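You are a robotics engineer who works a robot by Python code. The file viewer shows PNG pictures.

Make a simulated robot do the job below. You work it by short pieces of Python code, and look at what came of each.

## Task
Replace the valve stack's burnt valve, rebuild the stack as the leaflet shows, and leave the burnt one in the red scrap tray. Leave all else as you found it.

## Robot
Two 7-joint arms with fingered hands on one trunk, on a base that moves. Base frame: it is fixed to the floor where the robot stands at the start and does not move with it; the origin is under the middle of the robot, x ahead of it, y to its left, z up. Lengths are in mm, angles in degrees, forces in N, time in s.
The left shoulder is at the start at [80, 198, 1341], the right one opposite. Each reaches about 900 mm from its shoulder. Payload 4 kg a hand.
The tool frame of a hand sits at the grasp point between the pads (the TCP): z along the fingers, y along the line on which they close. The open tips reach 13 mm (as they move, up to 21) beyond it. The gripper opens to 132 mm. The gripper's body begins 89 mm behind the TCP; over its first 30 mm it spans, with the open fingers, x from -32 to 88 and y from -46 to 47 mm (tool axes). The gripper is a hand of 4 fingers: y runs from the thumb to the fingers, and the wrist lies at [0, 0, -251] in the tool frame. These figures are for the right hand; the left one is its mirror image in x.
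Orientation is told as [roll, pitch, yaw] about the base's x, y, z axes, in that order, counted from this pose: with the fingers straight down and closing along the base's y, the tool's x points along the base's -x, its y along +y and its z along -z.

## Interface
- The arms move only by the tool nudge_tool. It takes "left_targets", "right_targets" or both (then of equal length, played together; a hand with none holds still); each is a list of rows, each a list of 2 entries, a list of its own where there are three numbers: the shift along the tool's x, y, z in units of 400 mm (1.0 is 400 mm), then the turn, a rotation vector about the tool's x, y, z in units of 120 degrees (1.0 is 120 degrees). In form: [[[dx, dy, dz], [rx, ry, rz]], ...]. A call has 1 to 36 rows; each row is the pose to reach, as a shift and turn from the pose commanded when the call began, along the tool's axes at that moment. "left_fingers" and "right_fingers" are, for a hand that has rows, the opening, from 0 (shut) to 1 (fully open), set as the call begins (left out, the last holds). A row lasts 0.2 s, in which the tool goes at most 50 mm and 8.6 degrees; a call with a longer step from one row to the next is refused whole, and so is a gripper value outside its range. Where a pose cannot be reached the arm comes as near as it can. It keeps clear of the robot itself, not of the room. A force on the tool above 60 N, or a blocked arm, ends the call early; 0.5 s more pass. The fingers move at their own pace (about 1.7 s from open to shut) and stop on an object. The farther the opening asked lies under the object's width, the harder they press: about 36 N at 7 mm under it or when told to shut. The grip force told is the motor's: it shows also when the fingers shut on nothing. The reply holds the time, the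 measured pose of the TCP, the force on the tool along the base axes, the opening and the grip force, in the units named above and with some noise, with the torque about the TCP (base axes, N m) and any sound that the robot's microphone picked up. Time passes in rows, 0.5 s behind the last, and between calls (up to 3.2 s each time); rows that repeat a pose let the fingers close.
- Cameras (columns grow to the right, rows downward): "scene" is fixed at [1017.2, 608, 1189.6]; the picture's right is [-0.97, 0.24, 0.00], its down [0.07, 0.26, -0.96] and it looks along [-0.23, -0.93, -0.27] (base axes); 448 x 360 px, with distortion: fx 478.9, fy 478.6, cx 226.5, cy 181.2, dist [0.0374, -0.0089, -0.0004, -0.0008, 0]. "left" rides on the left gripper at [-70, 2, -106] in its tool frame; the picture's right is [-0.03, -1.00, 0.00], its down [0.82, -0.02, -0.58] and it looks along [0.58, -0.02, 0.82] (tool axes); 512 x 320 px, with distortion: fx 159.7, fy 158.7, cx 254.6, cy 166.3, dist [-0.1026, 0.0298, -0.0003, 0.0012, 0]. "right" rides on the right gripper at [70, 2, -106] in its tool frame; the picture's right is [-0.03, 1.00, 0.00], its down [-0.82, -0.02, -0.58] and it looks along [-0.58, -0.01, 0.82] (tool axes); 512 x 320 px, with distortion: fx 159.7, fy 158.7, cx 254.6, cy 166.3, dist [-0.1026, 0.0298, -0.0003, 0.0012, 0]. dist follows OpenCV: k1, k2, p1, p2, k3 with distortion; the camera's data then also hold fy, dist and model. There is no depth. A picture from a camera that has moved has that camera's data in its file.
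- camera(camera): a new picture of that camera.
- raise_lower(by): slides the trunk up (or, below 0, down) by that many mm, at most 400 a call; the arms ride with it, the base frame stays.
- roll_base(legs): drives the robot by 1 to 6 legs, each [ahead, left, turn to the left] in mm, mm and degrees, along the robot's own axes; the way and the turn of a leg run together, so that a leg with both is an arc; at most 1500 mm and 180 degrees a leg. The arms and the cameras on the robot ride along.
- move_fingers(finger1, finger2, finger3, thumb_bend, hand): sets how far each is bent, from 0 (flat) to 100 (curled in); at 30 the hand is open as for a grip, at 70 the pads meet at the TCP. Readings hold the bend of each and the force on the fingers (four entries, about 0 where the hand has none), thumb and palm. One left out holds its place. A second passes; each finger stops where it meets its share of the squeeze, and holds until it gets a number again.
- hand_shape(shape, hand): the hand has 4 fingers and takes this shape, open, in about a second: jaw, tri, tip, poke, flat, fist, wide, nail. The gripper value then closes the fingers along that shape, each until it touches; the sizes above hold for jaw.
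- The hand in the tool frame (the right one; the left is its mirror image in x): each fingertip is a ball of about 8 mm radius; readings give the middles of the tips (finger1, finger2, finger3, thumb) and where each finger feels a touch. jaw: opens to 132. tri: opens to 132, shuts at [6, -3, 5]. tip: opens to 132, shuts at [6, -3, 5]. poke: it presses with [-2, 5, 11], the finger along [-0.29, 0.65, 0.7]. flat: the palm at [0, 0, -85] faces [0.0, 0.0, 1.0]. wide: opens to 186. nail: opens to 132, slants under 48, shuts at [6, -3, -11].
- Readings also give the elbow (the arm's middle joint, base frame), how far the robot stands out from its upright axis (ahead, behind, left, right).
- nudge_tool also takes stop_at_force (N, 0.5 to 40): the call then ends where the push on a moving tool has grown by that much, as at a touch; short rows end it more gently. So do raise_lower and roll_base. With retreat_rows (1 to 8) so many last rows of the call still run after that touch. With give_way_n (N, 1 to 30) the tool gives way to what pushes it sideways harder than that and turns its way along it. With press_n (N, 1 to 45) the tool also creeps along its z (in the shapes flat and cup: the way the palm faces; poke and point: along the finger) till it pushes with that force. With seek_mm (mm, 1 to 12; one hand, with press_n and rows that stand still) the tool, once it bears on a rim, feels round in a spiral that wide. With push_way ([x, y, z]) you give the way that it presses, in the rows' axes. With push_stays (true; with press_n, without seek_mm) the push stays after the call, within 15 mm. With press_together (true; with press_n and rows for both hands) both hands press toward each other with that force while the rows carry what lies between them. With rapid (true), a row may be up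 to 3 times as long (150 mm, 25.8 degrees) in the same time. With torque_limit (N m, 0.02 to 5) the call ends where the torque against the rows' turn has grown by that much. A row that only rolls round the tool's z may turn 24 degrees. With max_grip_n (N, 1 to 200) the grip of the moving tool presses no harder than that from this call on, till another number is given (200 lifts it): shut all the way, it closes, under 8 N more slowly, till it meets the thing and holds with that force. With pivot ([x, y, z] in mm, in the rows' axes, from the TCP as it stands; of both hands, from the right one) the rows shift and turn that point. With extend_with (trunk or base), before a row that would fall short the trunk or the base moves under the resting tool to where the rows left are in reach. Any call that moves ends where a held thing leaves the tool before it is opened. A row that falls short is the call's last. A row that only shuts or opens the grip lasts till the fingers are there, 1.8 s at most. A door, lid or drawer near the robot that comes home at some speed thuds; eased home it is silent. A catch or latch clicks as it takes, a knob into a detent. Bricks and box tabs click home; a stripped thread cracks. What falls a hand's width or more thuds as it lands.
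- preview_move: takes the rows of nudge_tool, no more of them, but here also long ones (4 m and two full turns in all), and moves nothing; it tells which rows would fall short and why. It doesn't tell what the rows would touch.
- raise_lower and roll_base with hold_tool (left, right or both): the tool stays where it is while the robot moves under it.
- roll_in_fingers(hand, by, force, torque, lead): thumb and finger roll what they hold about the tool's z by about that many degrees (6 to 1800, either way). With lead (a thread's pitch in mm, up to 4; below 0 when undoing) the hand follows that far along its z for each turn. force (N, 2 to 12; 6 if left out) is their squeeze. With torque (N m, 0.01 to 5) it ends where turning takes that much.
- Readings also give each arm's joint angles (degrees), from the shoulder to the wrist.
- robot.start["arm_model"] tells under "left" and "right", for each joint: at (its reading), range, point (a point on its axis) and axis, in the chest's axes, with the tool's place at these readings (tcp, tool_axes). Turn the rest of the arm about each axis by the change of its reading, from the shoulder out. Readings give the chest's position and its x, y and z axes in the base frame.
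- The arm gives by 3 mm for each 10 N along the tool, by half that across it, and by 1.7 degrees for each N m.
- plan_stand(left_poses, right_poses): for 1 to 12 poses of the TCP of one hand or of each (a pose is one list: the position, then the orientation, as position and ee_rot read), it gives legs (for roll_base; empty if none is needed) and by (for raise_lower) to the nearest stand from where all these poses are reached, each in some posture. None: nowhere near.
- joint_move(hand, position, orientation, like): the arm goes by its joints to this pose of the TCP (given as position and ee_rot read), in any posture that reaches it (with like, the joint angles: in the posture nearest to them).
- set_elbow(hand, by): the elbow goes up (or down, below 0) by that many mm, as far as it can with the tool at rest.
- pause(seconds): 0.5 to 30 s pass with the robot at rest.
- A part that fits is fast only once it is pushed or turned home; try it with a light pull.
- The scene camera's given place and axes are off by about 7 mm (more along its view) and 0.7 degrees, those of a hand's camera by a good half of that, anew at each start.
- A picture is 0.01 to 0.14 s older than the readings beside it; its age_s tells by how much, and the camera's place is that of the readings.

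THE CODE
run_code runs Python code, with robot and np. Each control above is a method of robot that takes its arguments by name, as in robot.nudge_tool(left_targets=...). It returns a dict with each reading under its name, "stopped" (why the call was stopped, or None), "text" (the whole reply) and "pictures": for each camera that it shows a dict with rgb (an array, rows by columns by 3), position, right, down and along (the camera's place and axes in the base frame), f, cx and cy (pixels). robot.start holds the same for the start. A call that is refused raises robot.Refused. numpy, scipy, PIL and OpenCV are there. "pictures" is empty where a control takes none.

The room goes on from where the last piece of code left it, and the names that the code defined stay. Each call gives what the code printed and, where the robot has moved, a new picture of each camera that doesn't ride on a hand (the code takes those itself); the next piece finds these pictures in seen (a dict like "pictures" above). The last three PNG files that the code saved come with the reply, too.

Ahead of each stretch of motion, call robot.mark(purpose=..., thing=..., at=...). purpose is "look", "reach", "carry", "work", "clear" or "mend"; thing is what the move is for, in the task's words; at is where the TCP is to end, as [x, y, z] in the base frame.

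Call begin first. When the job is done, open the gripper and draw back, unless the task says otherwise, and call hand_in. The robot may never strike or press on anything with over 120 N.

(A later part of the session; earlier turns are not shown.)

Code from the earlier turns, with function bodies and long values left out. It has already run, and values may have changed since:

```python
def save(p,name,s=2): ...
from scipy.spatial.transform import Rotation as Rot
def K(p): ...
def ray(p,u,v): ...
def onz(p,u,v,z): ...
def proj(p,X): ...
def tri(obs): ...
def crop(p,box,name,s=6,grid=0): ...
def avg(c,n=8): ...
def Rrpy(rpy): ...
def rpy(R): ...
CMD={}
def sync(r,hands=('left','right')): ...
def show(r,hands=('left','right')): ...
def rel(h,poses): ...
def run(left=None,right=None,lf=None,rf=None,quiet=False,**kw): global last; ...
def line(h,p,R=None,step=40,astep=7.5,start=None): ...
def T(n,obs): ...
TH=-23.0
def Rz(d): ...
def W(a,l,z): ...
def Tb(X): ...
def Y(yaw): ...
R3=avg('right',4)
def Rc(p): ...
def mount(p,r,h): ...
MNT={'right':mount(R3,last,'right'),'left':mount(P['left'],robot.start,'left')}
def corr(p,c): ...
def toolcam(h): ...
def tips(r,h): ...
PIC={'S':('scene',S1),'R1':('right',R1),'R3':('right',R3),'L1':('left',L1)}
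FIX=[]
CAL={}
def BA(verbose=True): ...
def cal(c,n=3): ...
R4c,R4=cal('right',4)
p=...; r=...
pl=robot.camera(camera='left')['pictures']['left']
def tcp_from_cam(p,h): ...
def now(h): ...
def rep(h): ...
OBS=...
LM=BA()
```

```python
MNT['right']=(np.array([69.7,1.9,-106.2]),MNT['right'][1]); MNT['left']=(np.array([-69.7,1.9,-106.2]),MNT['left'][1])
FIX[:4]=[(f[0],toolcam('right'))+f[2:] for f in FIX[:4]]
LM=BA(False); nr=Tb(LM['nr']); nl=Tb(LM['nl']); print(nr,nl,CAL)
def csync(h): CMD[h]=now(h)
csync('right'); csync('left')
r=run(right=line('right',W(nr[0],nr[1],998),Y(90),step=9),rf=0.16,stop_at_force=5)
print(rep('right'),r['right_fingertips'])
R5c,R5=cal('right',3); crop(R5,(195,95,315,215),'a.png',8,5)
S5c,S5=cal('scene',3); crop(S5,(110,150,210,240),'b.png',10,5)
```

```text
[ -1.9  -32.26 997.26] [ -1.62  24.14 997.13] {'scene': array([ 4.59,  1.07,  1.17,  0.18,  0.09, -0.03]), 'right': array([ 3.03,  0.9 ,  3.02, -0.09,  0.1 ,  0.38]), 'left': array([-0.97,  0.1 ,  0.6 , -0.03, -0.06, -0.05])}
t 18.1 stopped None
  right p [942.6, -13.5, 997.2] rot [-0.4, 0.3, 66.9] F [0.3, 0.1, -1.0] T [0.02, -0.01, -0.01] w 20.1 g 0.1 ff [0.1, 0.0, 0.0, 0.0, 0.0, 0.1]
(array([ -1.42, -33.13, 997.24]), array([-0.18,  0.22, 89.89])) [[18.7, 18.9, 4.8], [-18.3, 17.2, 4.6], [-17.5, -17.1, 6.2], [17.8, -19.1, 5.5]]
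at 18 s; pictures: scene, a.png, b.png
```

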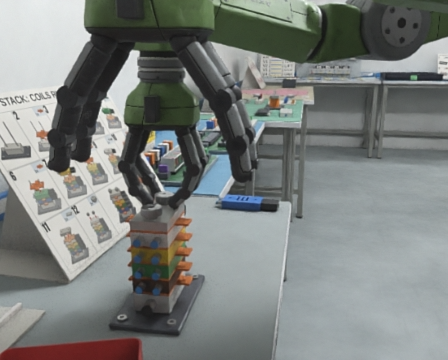

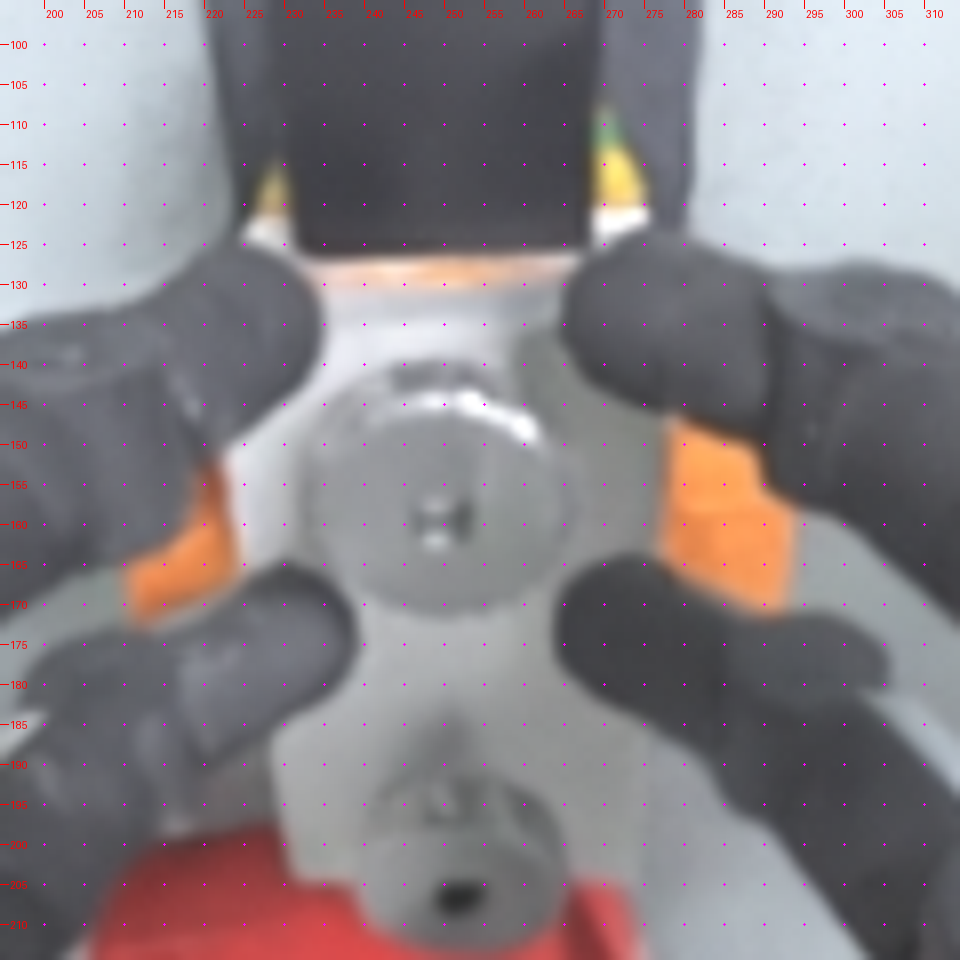

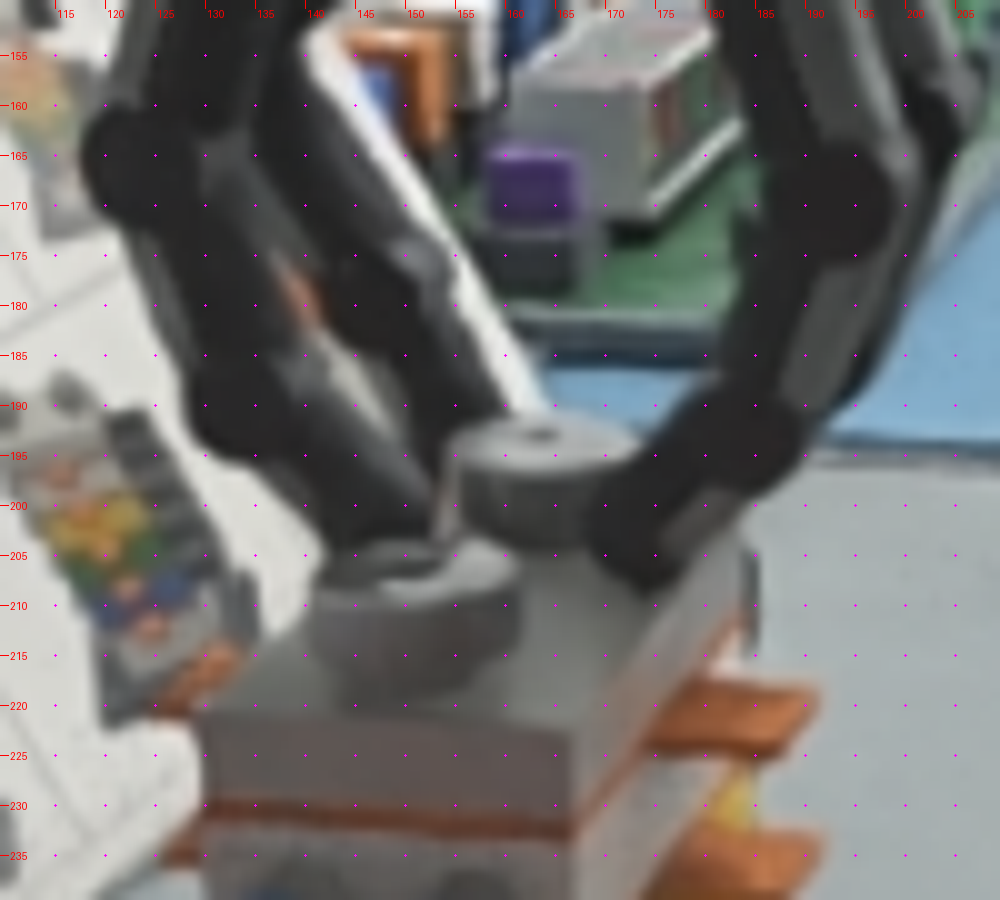

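```python
def hold(h,n): return [CMD[h]]*n
robot.mark(purpose='work',thing='right thumb nut',at=CMD['right'][0].tolist())
r=run(right=hold('right',3),rf=0.0)
print(rep('right'),r['right_fingertips'],r['right_bend']); print(r['text'])
R6c,R6=cal('right',3); crop(R6,(195,95,315,215),'a.png',8,5)
```

```text
t 20.1 stopped None
  right p [943.0, -13.8, 996.9] rot [-0.3, 0.3, 66.9] F [0.4, 1.9, -0.6] T [0.03, -0.01, 0.01] w 0.0 g 25.9 ff [0.1, 0.0, 0.1, 0.0, 0.0, 0.0]
(array([ -1.2 , -32.74, 996.69]), array([-0.12,  0.26, 89.91])) [[18.3, 3.6, 3.8], [-18.0, 2.4, 4.0], [-17.9, -2.9, 5.0], [18.5, -3.3, 4.8]] [72.0, 72.0, 72.0, 70.0]
t: 20.1
left_position: [975.6, 221.1, 1101.9]
left_ee_rot: [0.1, 0.0, -114.1]
left_contact_force: [0.6, 0.2, -1.3]
left_mean force: [-0.09, 0.2, 0.08]
left_ft_torque: [-0.01, 0.01, 0.0]
left_width: 131.9
left_finger_force: 0.1
left_shape: jaw
left_bend: [30.0, 30.0, 30.0, 30.0]
left_finger forces: [0.0, 0.1, 0.0, 0.0, 0.1, 0.0]
left_fingertips: [[-18.2, 73.6, 5.9], [18.8, 74.8, 5.5], [18.4, -74.1, 5.4], [-18.3, -74.1, 5.1]]
left_joint angles: [7.0, -25.2, 90.3, 53.4, 74.9, -164.7, 67.9]
left_elbow: [700.0, 303.4, 1240.4]
right_position: [943.0, -13.8, 996.9]
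right_ee_rot: [-0.3, 0.3, 66.9]
right_contact_force: [0.4, 1.9, -0.6]
right_mean force: [0.51, 0.71, 0.14]
right_ft_torque: [0.03, -0.01, 0.01]
right_width: 0.0
right_finger_force: 25.9
right_shape: tip
right_bend: [72.0, 72.0, 72.0, 70.0]
right_finger forces: [0.1, 0.0, 0.1, 0.0, 0.0, 0.0]
right_fingertips: [[18.3, 3.6, 3.8], [-18.0, 2.4, 4.0], [-17.9, -2.9, 5.0], [18.5, -3.3, 4.8]]
right_joint angles: [-25.8, 7.1, 57.0, 37.7, 134.8, 126.6, -20.1]
right_elbow: [628.5, -21.3, 1224.7]
right joints allow a turn about the tool's z of: [200.0, -160.0]
trunk travel left (down, up): [-838.0, 2.0]
robot x, y, heading: [457.1, 183.4, -24.2]
stands out: [580.0, 275.0, 300.0, 287.0]
chest position: [457.5, 185.2, 1430.8]
chest axes: [[0.9131, -0.4077, -0.0023], [0.4077, 0.9131, -0.001], [0.0025, -0.0001, 1.0]]
at 20 s; pictures: scene, a.png
```

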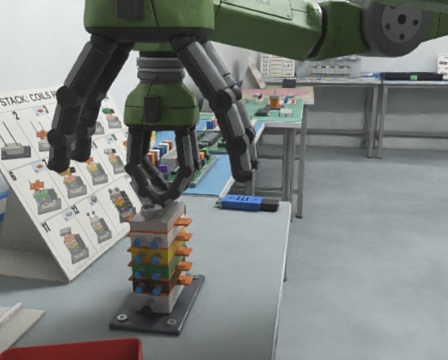

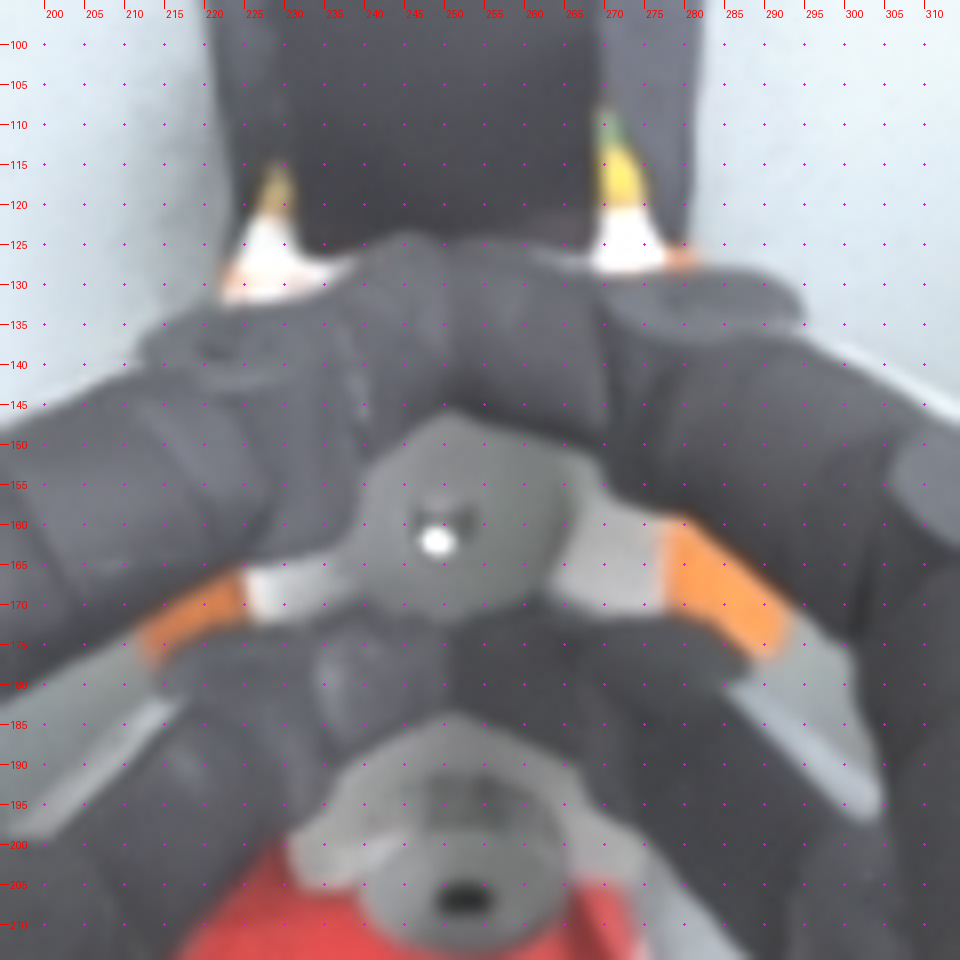

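```python
r=run(right=line('right',CMD['right'][0],Y(106),astep=4),torque_limit=0.1)
print(rep('right'),r['right_fingertips'],r['right_bend'],[k for k in r if k not in robot.start])
R6c,R6=cal('right',3); crop(R6,(195,95,315,215),'a.png',8,5)
```

```text
t 21.4 stopped None
  right p [943.8, -14.1, 997.1] rot [0.2, 0.2, 82.7] F [-1.2, 2.1, -0.2] T [0.0, -0.01, -0.07] w 0.0 g 36.0 ff [0.0, 0.1, 0.0, 0.0, 0.0, 0.0]
(array([ -1.71, -31.91, 997.3 ]), array([  0.2 ,   0.25, 105.75])) [[18.3, 3.6, 3.8], [-18.0, 2.4, 4.0], [-17.9, -2.9, 5.0], [18.8, -2.0, 4.6]] [72.0, 72.0, 72.0, 70.0] ["right joints allow a turn about the tool's z of"]
at 21 s; pictures: scene, a.png
```

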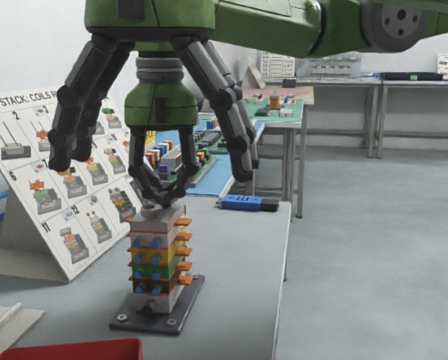

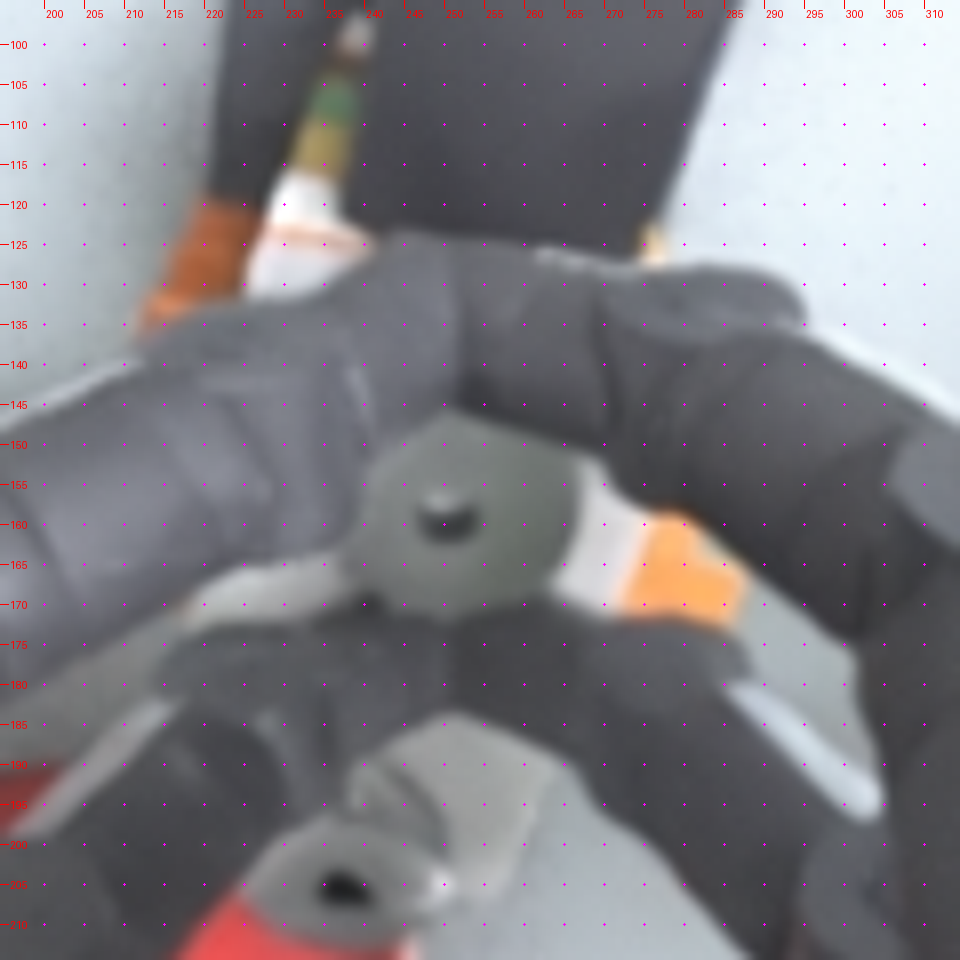

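```python
r=robot.pause(seconds=1.0); last=r; print({k:r[k] for k in r if k.startswith('right')}); print(rep('right'))
pc=R5c
for u,v in [(232.3,158),(266.6,158),(249.5,171.8),(249.5,145),(249.5,159.5)]: print(Tb(onz(pc,u,v,997.2)))
S6c,S6=cal('scene',4); crop(S6,(120,160,200,240),'b.png',12,5)
crop(R5,(225,135,275,180),'c.png',18,5)
```

```text
{'right_position': [943.9, -14.1, 996.9], 'right_ee_rot': [0.2, 0.2, 82.7], 'right_contact_force': [-2.6, 1.9, 0.4], 'right_mean force': [-2.29, 1.9, -0.07], 'right_ft_torque': [0.0, -0.02, -0.04], 'right_width': 0.0, 'right_finger_force': 35.8, 'right_shape': 'tip', 'right_bend': [72.0, 73.0, 72.0, 71.0], 'right_finger forces': [0.0, 0.1, 0.0, 0.0, 0.0, 0.1], 'right_fingertips': [[18.0, 4.5, 2.9], [-17.8, 0.8, 4.6], [-18.3, -3.0, 4.2], [18.6, -2.5, 3.6]], 'right_joint angles': [-25.7, 7.1, 59.5, 33.6, 136.1, 124.7, -34.7], 'right_elbow': [638.0, -24.7, 1232.5]}
(array([ -1.64, -31.87, 997.1 ]), array([  0.21,   0.24, 105.75]))
[ 12.69 -34.62 997.2 ]
[-13.85 -33.77 997.2 ]
[  0.04 -20.74 997.2 ]
[ -1.2 -45.5 997.2]
[ -0.57 -32.8  997.2 ]
at 22 s; pictures: scene, b.png, c.png
```

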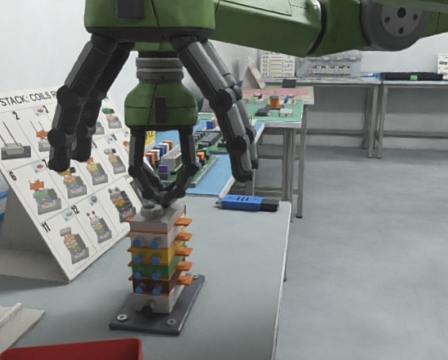

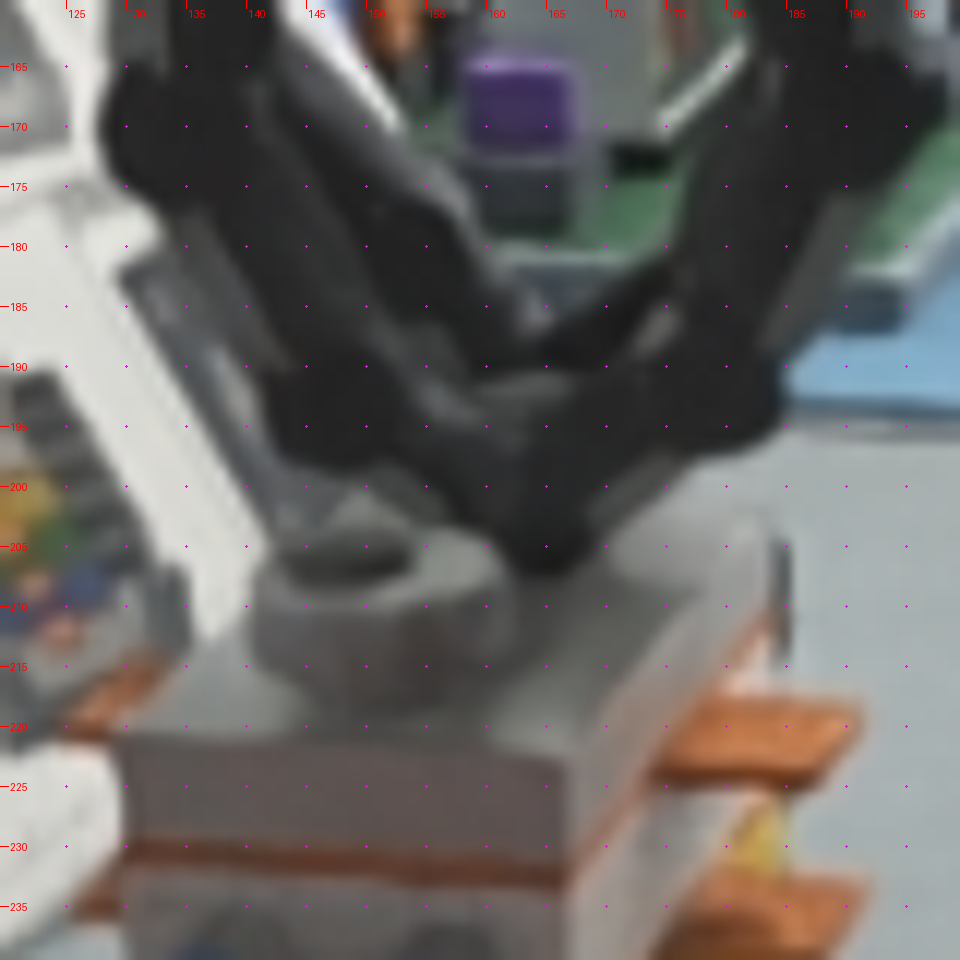

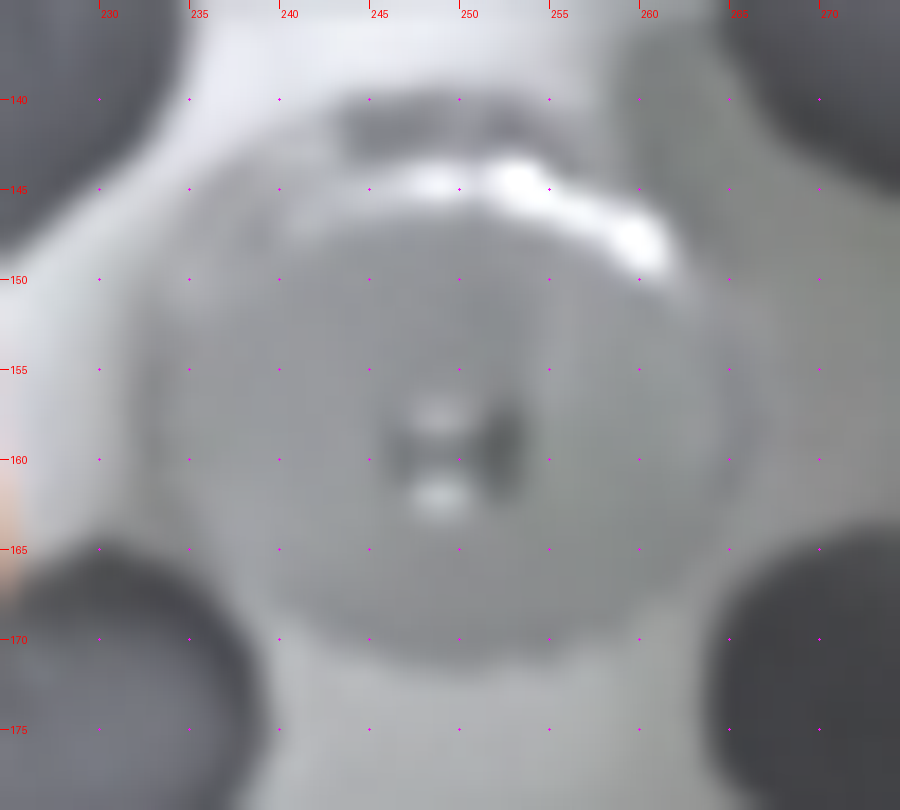

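```python
def fT(r,h):
    f=r.get(h+'_mean force',r[h+'_contact_force']); return np.array(f)@Rz(TH)
def turn(h,y0,y1,p0,p1=None,step=20,off=(0,0,0)):
    n=int(np.ceil(abs(y1-y0)/step)); p0=np.array(p0,float); p1=p0 if p1 is None else np.array(p1,float)
    return [(p0+(p1-p0)*s-Y(y0+(y1-y0)*s)@np.array(off,float),Y(y0+(y1-y0)*s)) for s in np.arange(1,n+1)/n]
rows=turn('right',106,215,CMD['right'][0],step=12); rows+= [rows[-1]]*3
r=run(right=rows,torque_limit=0.6)
print(rep('right'),fT(r,'right'),r['right_fingertips'],r['right_joint angles'],[k for k in r if k not in robot.start])
R7c,R7=cal('right',3); crop(R7,(195,95,315,215),'a.png',8,5)
S7c,S7=cal('scene',4); crop(S7,(120,160,200,240),'b.png',12,5)
```

```text
t 25.2 stopped None
  right p [944.3, -15.1, 998.1] rot [0.3, 0.1, -168.1] F [-1.2, 0.9, -0.2] T [-0.03, -0.04, -0.01] w 0.0 g 24.4 ff [0.0, 0.0, 0.0, 0.0, 0.1, 0.0]
(array([ -0.93, -32.91, 997.9 ]), array([   0.65,    0.07, -145.05])) [-1.85  0.32  0.09] [[17.9, 3.9, 3.8], [-17.8, 0.8, 4.6], [-17.5, -4.2, 5.5], [19.1, -2.2, 4.3]] [-25.8, 5.3, 70.9, 18.9, 140.6, 116.5, -139.1] ['left_mean force', 'right_mean force', "right joints allow a turn about the tool's z of"]
at 25 s; pictures: scene, a.png, b.png
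```

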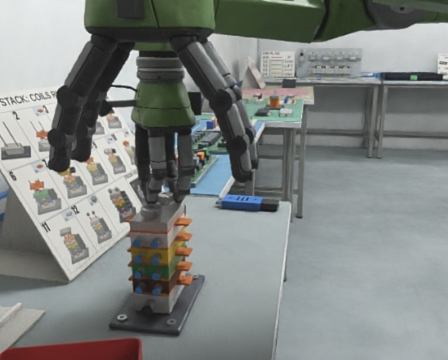

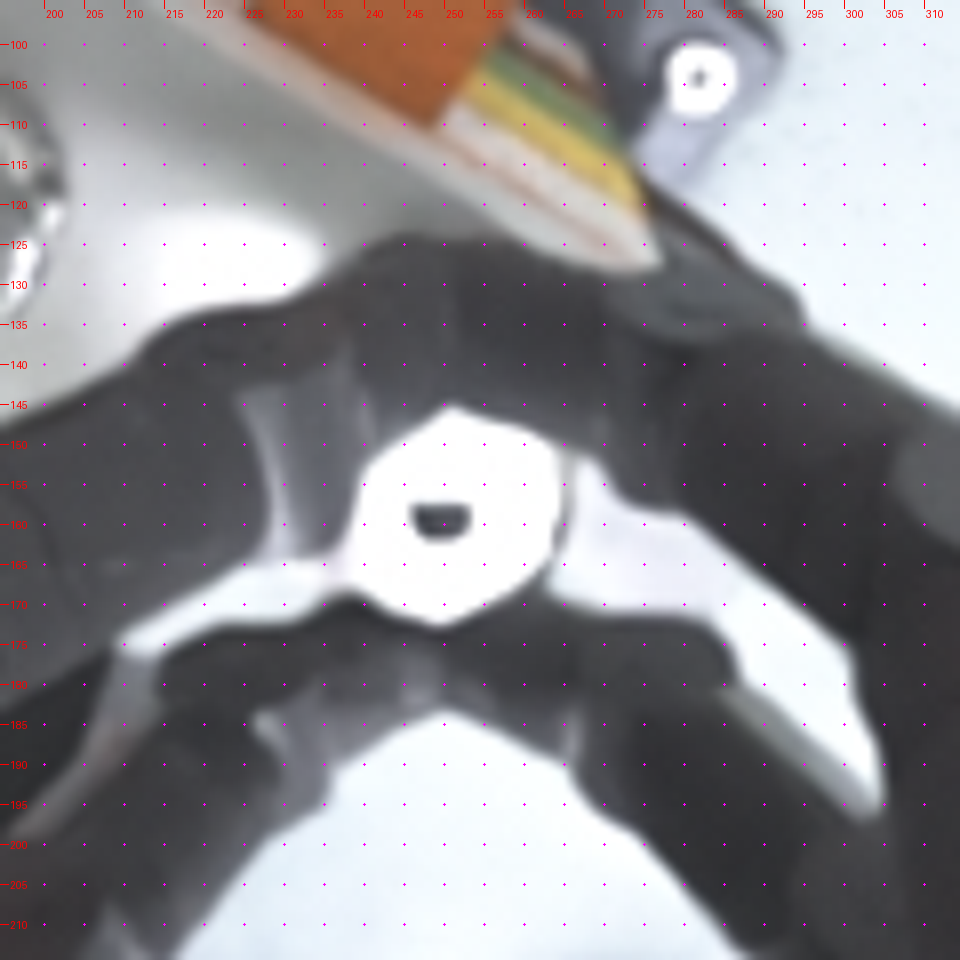

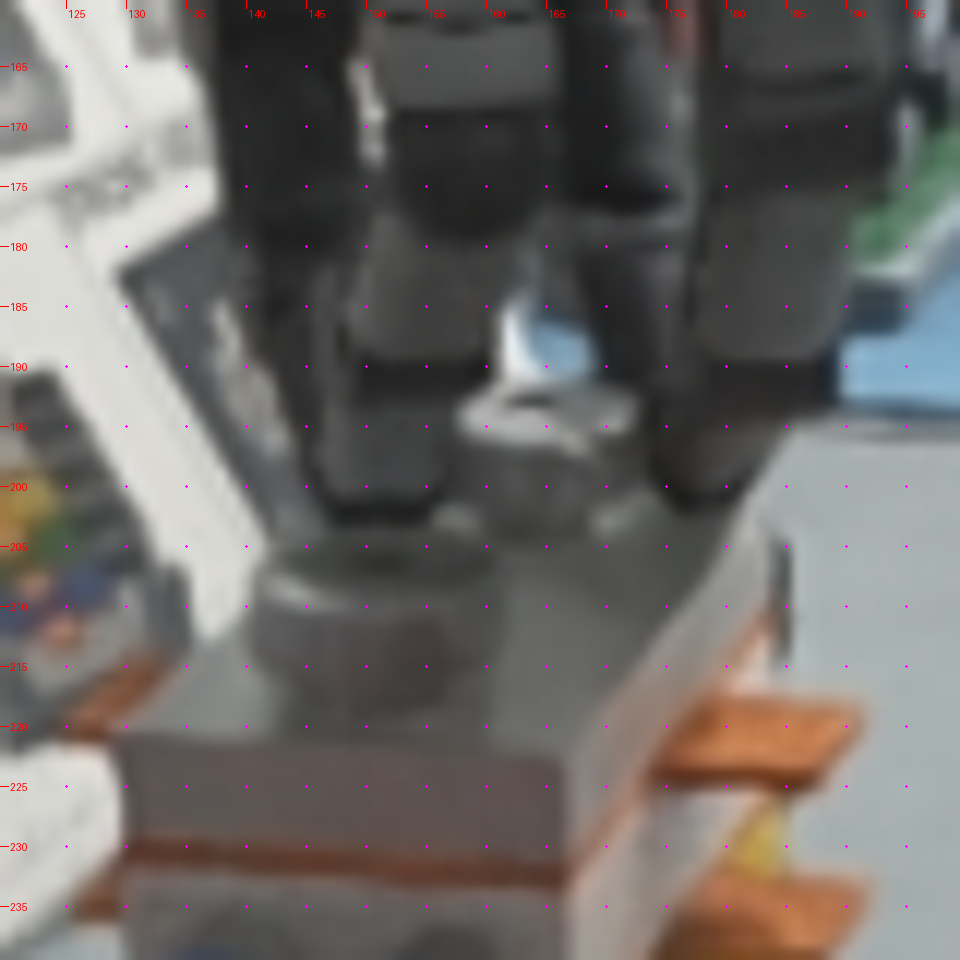

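```python
PIC['R5']=('right',R5); PIC['R7']=('right',R7)
OBS+=[('R5','nr',249.6,159.6),('R5','nl',252.2,206.7),('R7','nr',249.4,159.8),('R7','sBR',281.8,104.2),('R3','sBR',230.6,126)]
LM=BA(); nr=Tb(LM['nr']); nl=Tb(LM['nl'])
OFF=(-18,0,0)
robot.mark(purpose='mend',thing='right thumb nut',at=(W(nr[0],nr[1],998)-Y(-15)@np.array(OFF)).tolist())
csync('right'); p0=CMD['right'][0]
rows=turn('right',215,95,p0,W(nr[0],nr[1],1012),step=20)
try:
    r=run(right=rows,rf=0.1)
except robot.Refused as e:
    print('refused',e)
```

```text
cost 12.703177633764232 n 156
scene [4.44, 1.19, 1.25, 0.19, 0.09, 0.03]
right [3.45, 0.83, 2.94, -0.09, -0.02, 0.37]
left [-1.17, -0.01, 0.39, -0.02, -0.07, -0.07]
h1 [ -88.66 -429.42  867.34] [1.36 2.32 2.85]
h2 [ -31.85 -432.61  868.13] [1.3  2.51 2.8 ]
nl [ -1.37  23.68 997.07] [0.57 0.85 0.82]
nr [ -1.73 -32.6  997.41] [0.44 0.48 0.8 ]
pBL [ 23.23  37.37 981.34] [0.68 0.95 0.88]
pFL [-25.26  37.68 982.13] [0.61 0.89 0.83]
sBL [ 31.96  58.59 860.73] [1.02 1.64 1.69]
sBR [ 30.65 -66.34 858.67] [0.8  0.79 2.56]
sFL [-32.51  58.84 859.96] [0.93 1.06 1.25]
sFR [-34.   -66.56 859.24] [0.73 0.74 1.37]
tFL [-43.68   8.13 969.86] [0.58 0.81 0.9 ]
tFR [-44.06 -13.91 969.55] [0.57 0.77 0.92]
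[]
[ 0.65  0.03 -0.38 -0.55 -0.48 -0.47 -0.44  0.74  0.07 -0.52  0.08 -0.02 -0.41 -0.11  0.84  0.96 -0.18  0.29 -0.2  -0.34]
refused row 1 steps farther than a row can; nothing moved
at 25 s; pictures: scene
```

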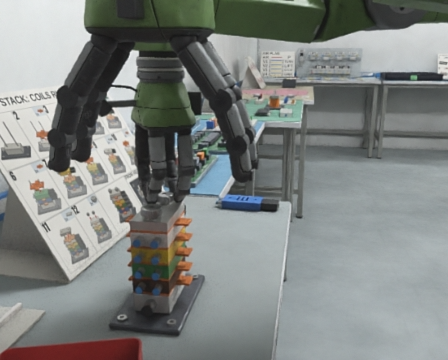

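```python
rows=turn('right',215,95,p0,W(nr[0],nr[1],1012),step=17.5)
r=run(right=rows,rf=0.1,rapid=True)
N=7; rows=[]
for i in range(1,N+1):
    s=i/N; y=95-110*s; o=np.array(OFF)*min(1,s*1.4); z=1012-14*max(0,(s-.55)/.45)
    rows.append((W(nr[0],nr[1],z)-Y(y)@o,Y(y)))
r=run(right=rows,rf=0.28,rapid=True)
print(rep('right'),Tb(CMD['right'][0]),r['right_fingertips'],r['right_joint angles'])
R8c,R8=cal('right',3); crop(R8,(195,105,315,215),'a.png',8,5)
p,R=now('right'); X=onz(R8c,251,180,997.4)
print(proj(R8c,[LM['nr'],LM['nl'],p+R@np.array([-18,0,0.5])]))
```

```text
t 27.1 stopped None
  right p [944.1, -16.7, 1012.6] rot [-0.1, -0.4, 71.9] F [0.1, 0.3, 0.8] T [0.0, -0.03, 0.02] w 15.3 g 0.1 ff [0.0, 0.1, 0.0, 0.0, 0.0, 0.0]
t 29.0 stopped None
  right p [932.0, -3.0, 997.3] rot [0.0, 0.4, -38.3] F [-0.5, 0.2, 0.3] T [0.01, 0.0, 0.01] w 37.9 g 0.0 ff [0.1, 0.0, 0.0, 0.0, 0.0, 0.0]
(array([-16.74, -25.75, 997.78]), array([  0.12,   0.34, -15.35])) [-19.11 -27.95 998.  ] [[18.5, 25.8, 5.1], [-18.0, 26.3, 4.9], [-17.7, -26.5, 5.0], [17.6, -27.0, 5.1]] [-27.0, 10.9, 39.0, 59.0, 126.1, 140.1, 77.2]
[[248.12 175.36]
 [315.78 158.86]
 [251.35 176.68]]
at 29 s; pictures: scene, a.png
```

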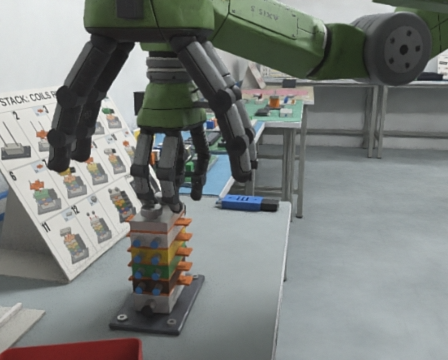

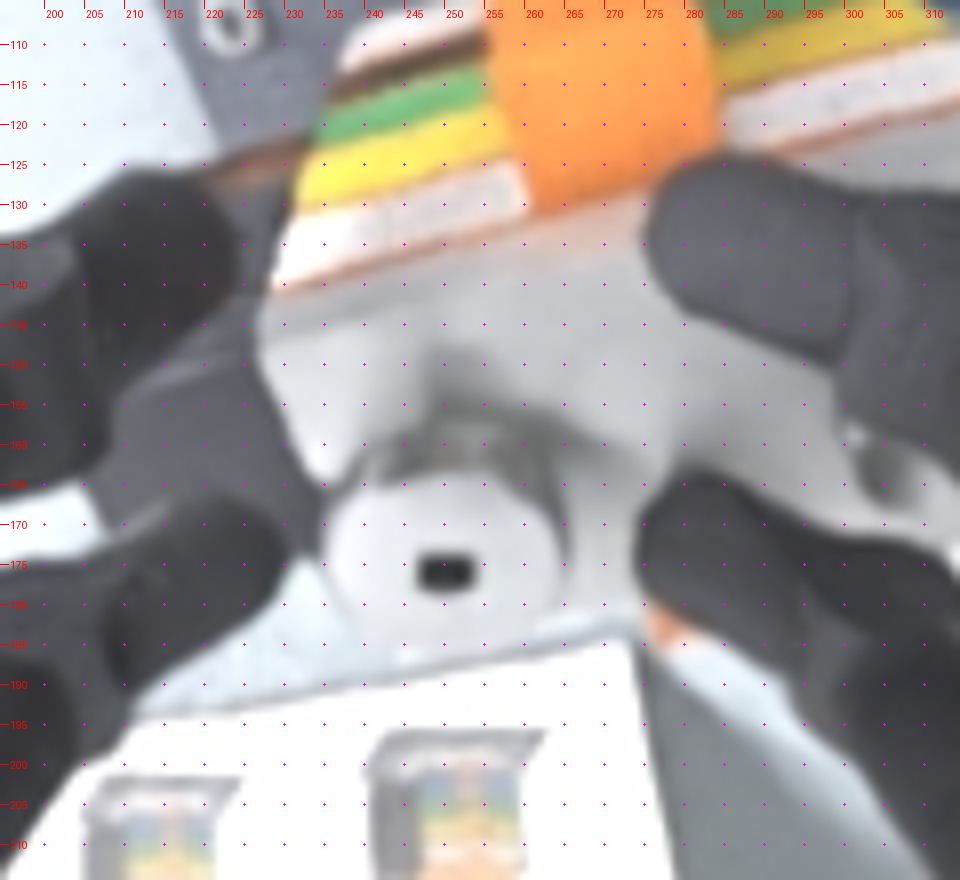

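```python
def intool(h,pc,u,v,ztool):
    p,R=now(h); o,d=ray(pc,u,v); o=R.T@(o-p); d=R.T@d
    return o+d*(ztool-o[2])/d[2]
e=intool('right',R8c,250.2,176,0.4); print(e)
robot.mark(purpose='work',thing='right thumb nut',at=CMD['right'][0].tolist())
p,R=CMD['right']; tgt=(p+R@np.array([e[0]+18,e[1],0]),R)
r=run(right=[tgt]*5,rf=0.0)
print(rep('right'),fT(r,'right'),r['right_fingertips'],r['right_bend'],{k:r[k] for k in r if k not in robot.start})
R9c,R9=cal('right',3); crop(R9,(195,105,315,215),'a.png',8,5)
```

```text
[-17.14  -0.93   0.4 ]
t 30.4 stopped None
  right p [930.0, -3.5, 997.2] rot [0.0, 0.3, -38.2] F [-0.9, 0.5, 0.4] T [0.01, 0.01, 0.01] w 12.9 g 0.1 ff [0.0, 0.3, 0.0, 0.0, 0.0, 0.0]
(array([-19.27, -26.95, 997.82]), array([  0.21,   0.39, -15.12])) [0.36 0.28 0.29] [[18.2, 8.9, 5.0], [-17.8, 19.0, 5.1], [-17.6, -20.8, 4.9], [17.5, -12.1, 4.6]] [69.0, 62.0, 62.0, 67.0] {'left_mean force': [-0.09, 0.05, -0.06], 'right_mean force': [0.44, 0.12, 0.29], "right joints allow a turn about the tool's z of": [100.0, -260.0]}
at 31 s; pictures: scene, a.png
```

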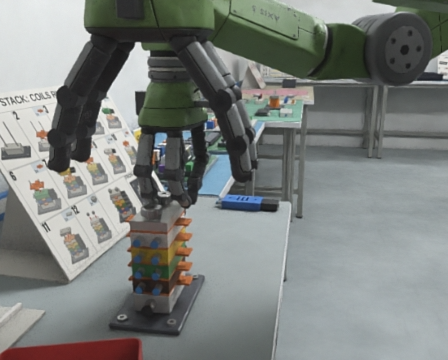

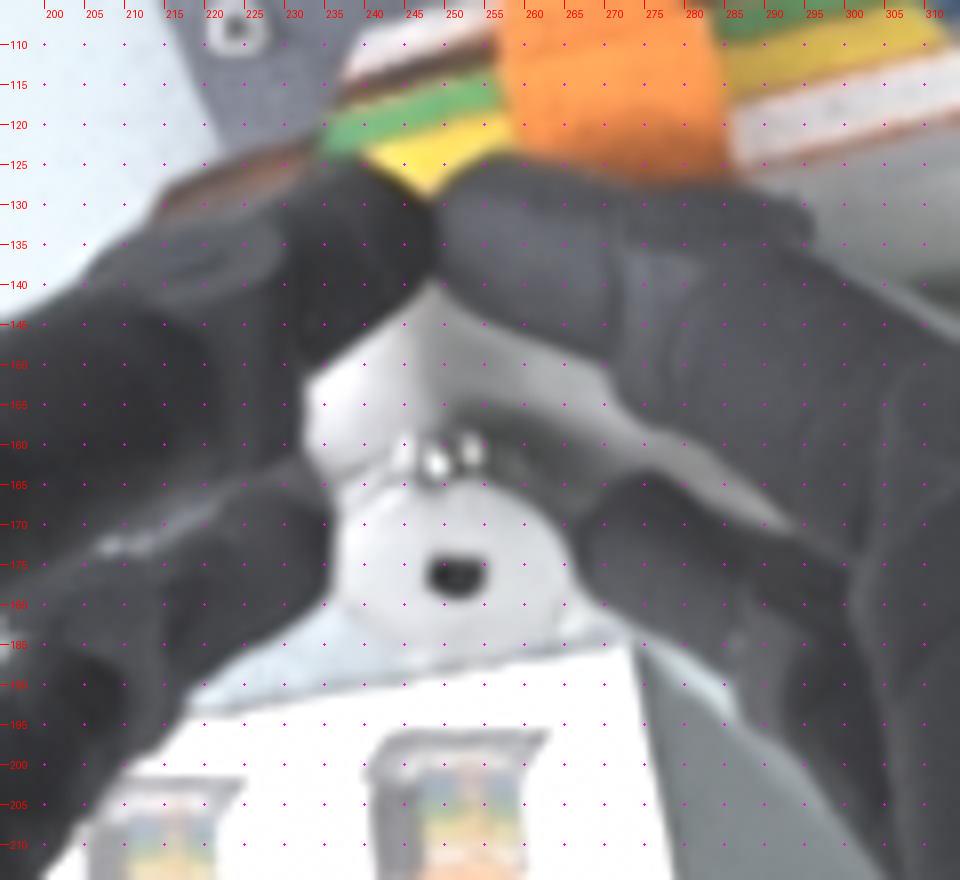

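```python
r=robot.pause(seconds=1.0); last=r; print({k:r[k] for k in r if k.startswith('right')}); print(rep('right'),Tb(r['right_position']),Tb(CMD['right'][0]))
```

```text
{'right_position': [929.3, -2.4, 997.9], 'right_ee_rot': [0.0, 0.4, -38.1], 'right_contact_force': [0.7, -0.5, -2.2], 'right_mean force': [0.11, 0.28, -1.37], 'right_ft_torque': [0.03, 0.07, 0.05], 'right_width': 6.7, 'right_finger_force': 36.2, 'right_shape': 'tip', 'right_bend': [72.0, 65.0, 65.0, 71.0], 'right_finger forces': [0.0, 31.5, 31.2, 0.1, 0.0, 0.0], 'right_fingertips': [[17.9, 4.4, 4.5], [-17.7, 17.1, 3.6], [-17.7, -17.8, 5.0], [18.3, -5.1, 2.8]], 'right_touch': [None, [-18.5, 13.1, 3.5], [-18.2, -13.3, 3.7], None], 'right_joint angles': [-26.9, 10.5, 39.3, 59.2, 126.1, 140.3, 76.8], 'right_elbow': [624.4, -16.9, 1184.0]}
(array([-19.17, -27.43, 996.74]), array([  0.24,   0.46, -15.03])) [-19.71 -25.75 997.9 ] [-20.18 -28.62 998.  ]
at 33 s; pictures: scene
```

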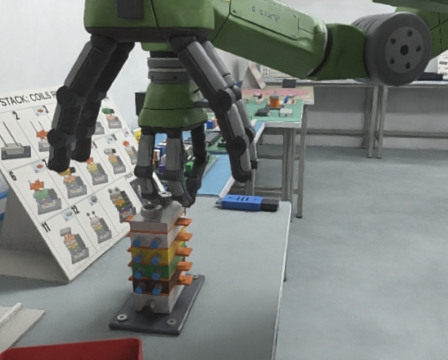

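```python
def roll(h,deg,dz=0,off=OFF,step=15,tail=0,fingers=None,quiet=True,**kw):
    # turn about the vertical through the tool point off; deg>0 is anticlockwise from above; dz>0 is up
    global last
    p0,R0_=CMD[h]; off=np.array(off,float); c=p0+R0_@off
    n=int(np.ceil(abs(deg)/step)); rows=[]
    for s in np.arange(1,n+1)/n:
        R=R0_@Rz(-deg*s); rows.append((c+np.array([0,0,dz*s])-R@off,R))
    rows+=[rows[-1]]*tail
    a={h:rows,('lf' if h=='left' else 'rf'):fingers}
    return run(**a,rapid=step>8.5,quiet=quiet,**kw)
r=roll('right',210,0,off=(-18.3,0,0),step=10,tail=3,torque_limit=0.9,quiet=False)
print(rep('right'),Tb(CMD['right'][0]),fT(r,'right'),r.get('right_touch'))
R9c,R9=cal('right',3); crop(R9,(195,105,315,215),'a.png',8,5)
S7c,S7=cal('scene',4); crop(S7,(120,160,200,240),'b.png',12,5)
```

```text
t 39.5 stopped None
  right p [961.9, -17.8, 997.0] rot [-0.5, -0.1, 171.8] F [2.1, -0.1, -0.3] T [-0.02, -0.03, -0.06] w 6.7 g 36.0 ff [0.0, 32.9, 34.1, 0.0, 0.0, 0.0]
(array([ 15.21, -28.91, 997.75]), array([  -0.35,   -0.03, -165.1 ])) [ 15.17 -28.62 998.  ] [ 1.99  2.01 -0.83] [None, [-17.6, 11.9, 4.0], [-17.8, -13.2, 4.7], None]
at 45 s; pictures: scene, a.png, b.png
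```

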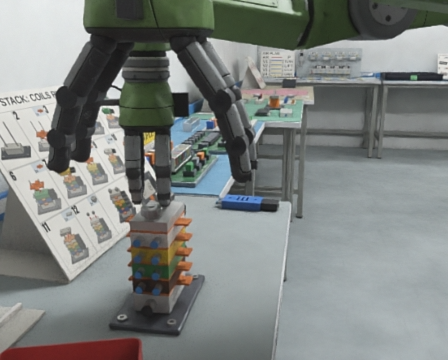

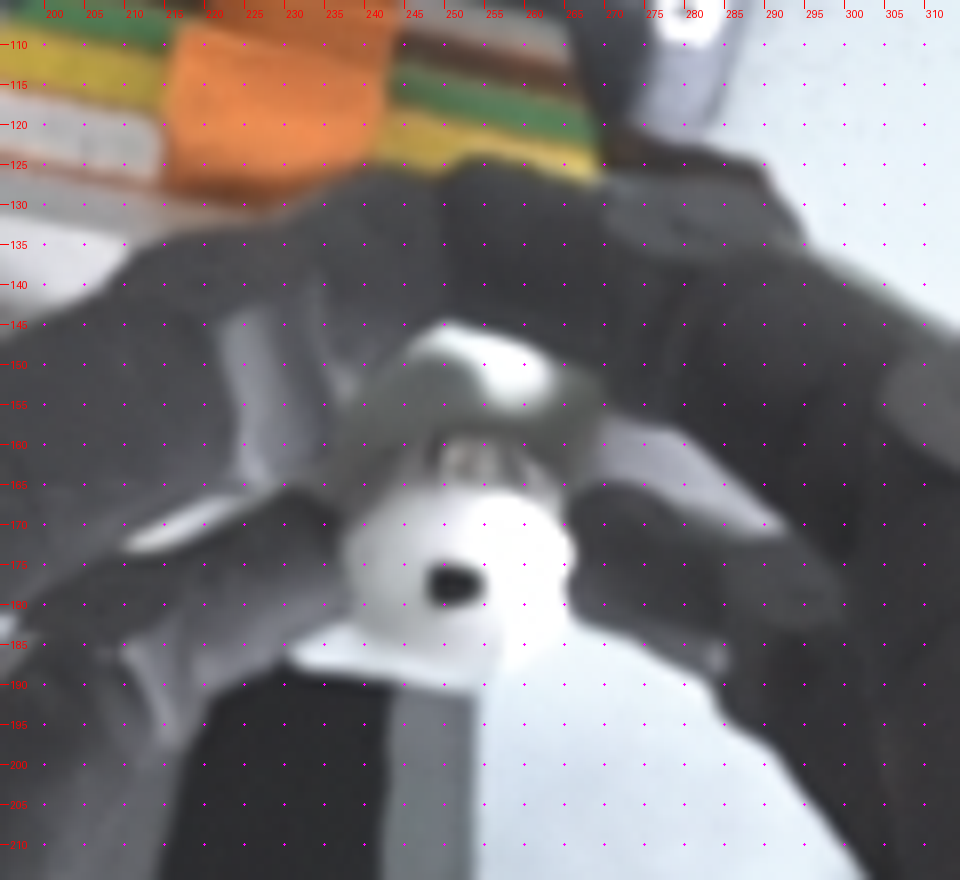

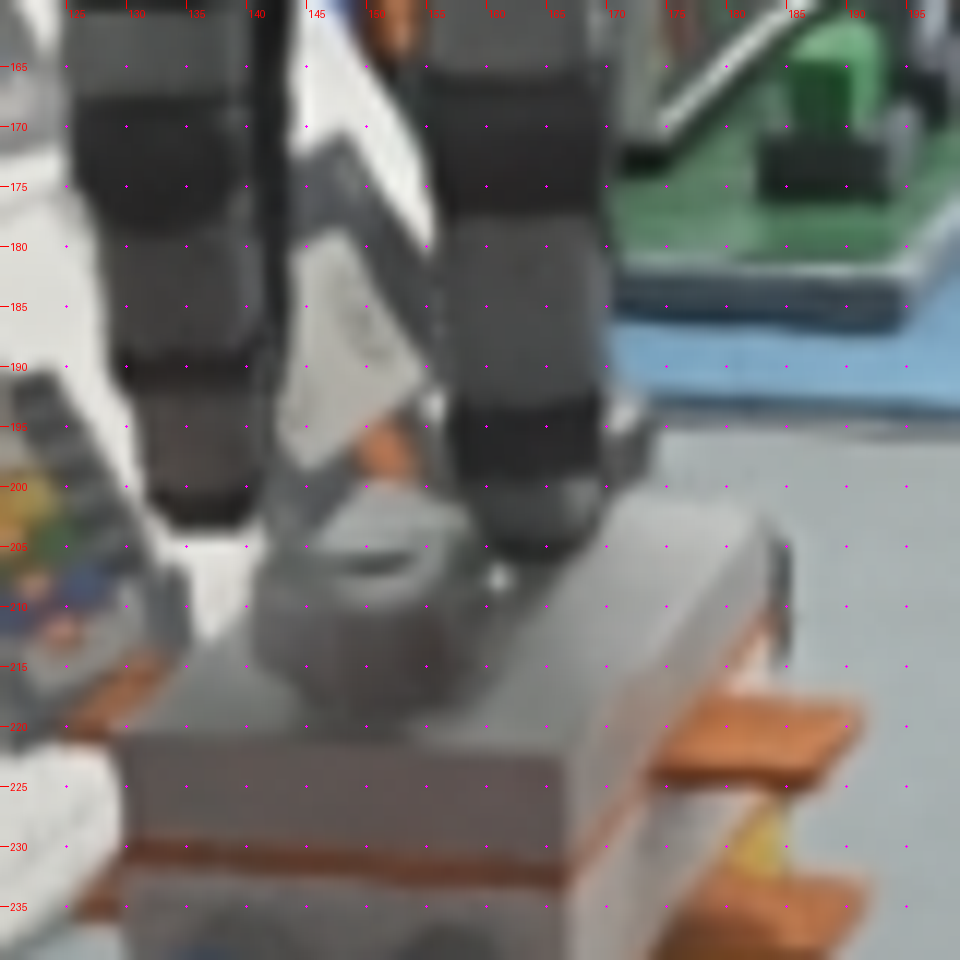

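```python
def fingers(h,**kw):
    global last
    r=robot.move_fingers(hand=h,**kw); last=r
    if r['stopped']: print('STOP',r['stopped'])
    return r
def nutz(S,u0,v0,name):
    crop(S,(u0-20,v0-20,u0+20,v0+20),name,20,5)
r=fingers('right',finger1=26,thumb_bend=26,finger2=58,finger3=58)
print(r['t'],r['right_fingertips'],r['right_bend'],r['right_finger forces'],r['right_joint angles'])
rows=[]
print(robot.preview_move(right_targets=rel('right',turn('right',195,-105,CMD['right'][0]+CMD['right'][1]@np.array([-18.3,0,0]),step=20,off=(-18.3,0,0))))['text'])
```

```text
48.1 [[18.5, 61.0, 8.7], [-18.3, 29.5, 5.1], [-18.2, -30.0, 5.2], [17.7, -72.9, 4.7]] [37.0, 57.0, 57.0, 35.0] [0.1, 0.1, 0.0, 0.0, 0.0, 0.1] [-25.1, 11.6, 59.2, 26.8, 139.3, 120.6, -122.0]
right hand would fall short: row 9, 10, 11, 12, 13, 14, 15 (row 9: joint 4, 7 at its end (1 is at the shoulder); short by 1.0 mm and 122.0 degrees; another posture of the arm reaches the last pose; with extend_with the robot looks for a place from which the rows are in reach)
right fingertips at the last pose, as now bent (base frame): [[1013.0, -24.0, 988.0], [966.0, -33.0, 992.0], [919.0, 4.0, 992.0], [907.0, 59.0, 993.0]]
at 48 s; pictures: scene
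```

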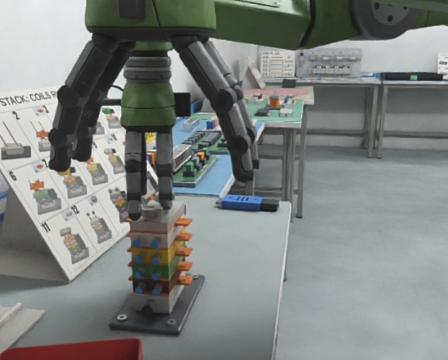

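```python
def rel(h,poses):
    p0,R0_=CMD[h]; out=[]; prev=np.zeros(3)
    for p,R in poses:
        rv=np.degrees(Rot.from_matrix(R0_.T@R).as_rotvec()); n=np.linalg.norm(rv)
        if n>1e-6:
            c=[rv,rv-360*rv/n]; rv=min(c,key=lambda v:np.linalg.norm(v-prev))
        prev=rv; out.append([list(map(float,R0_.T@(p-p0)/400)),list(map(float,rv/120))])
    return out
def rollrows(h,deg,dz=0,off=OFF,step=15):
    p0,R0_=CMD[h]; off=np.array(off,float); c=p0+R0_@off
    n=int(np.ceil(abs(deg)/step)); rows=[]
    for s in np.arange(1,n+1)/n:
        R=R0_@Rz(-deg*s); rows.append((c+np.array([0,0,dz*s])-R@off,R))
    return rows
print(robot.preview_move(right_targets=rel('right',rollrows('right',-300,off=(-18.3,0,0),step=20)))['text'])
S7c,S7=cal('scene',4); crop(S7,(110,150,210,240),'b.png',10,5)
R9c,R9=cal('right',3); crop(R9,(135,95,375,215),'a.png',5,10)
```

```text
every row is in reach
right fingertips at the last pose, as now bent (base frame): [[1013.0, -24.0, 988.0], [966.0, -33.0, 992.0], [919.0, 4.0, 992.0], [907.0, 59.0, 993.0]]
at 48 s; pictures: scene, b.png, a.png
```

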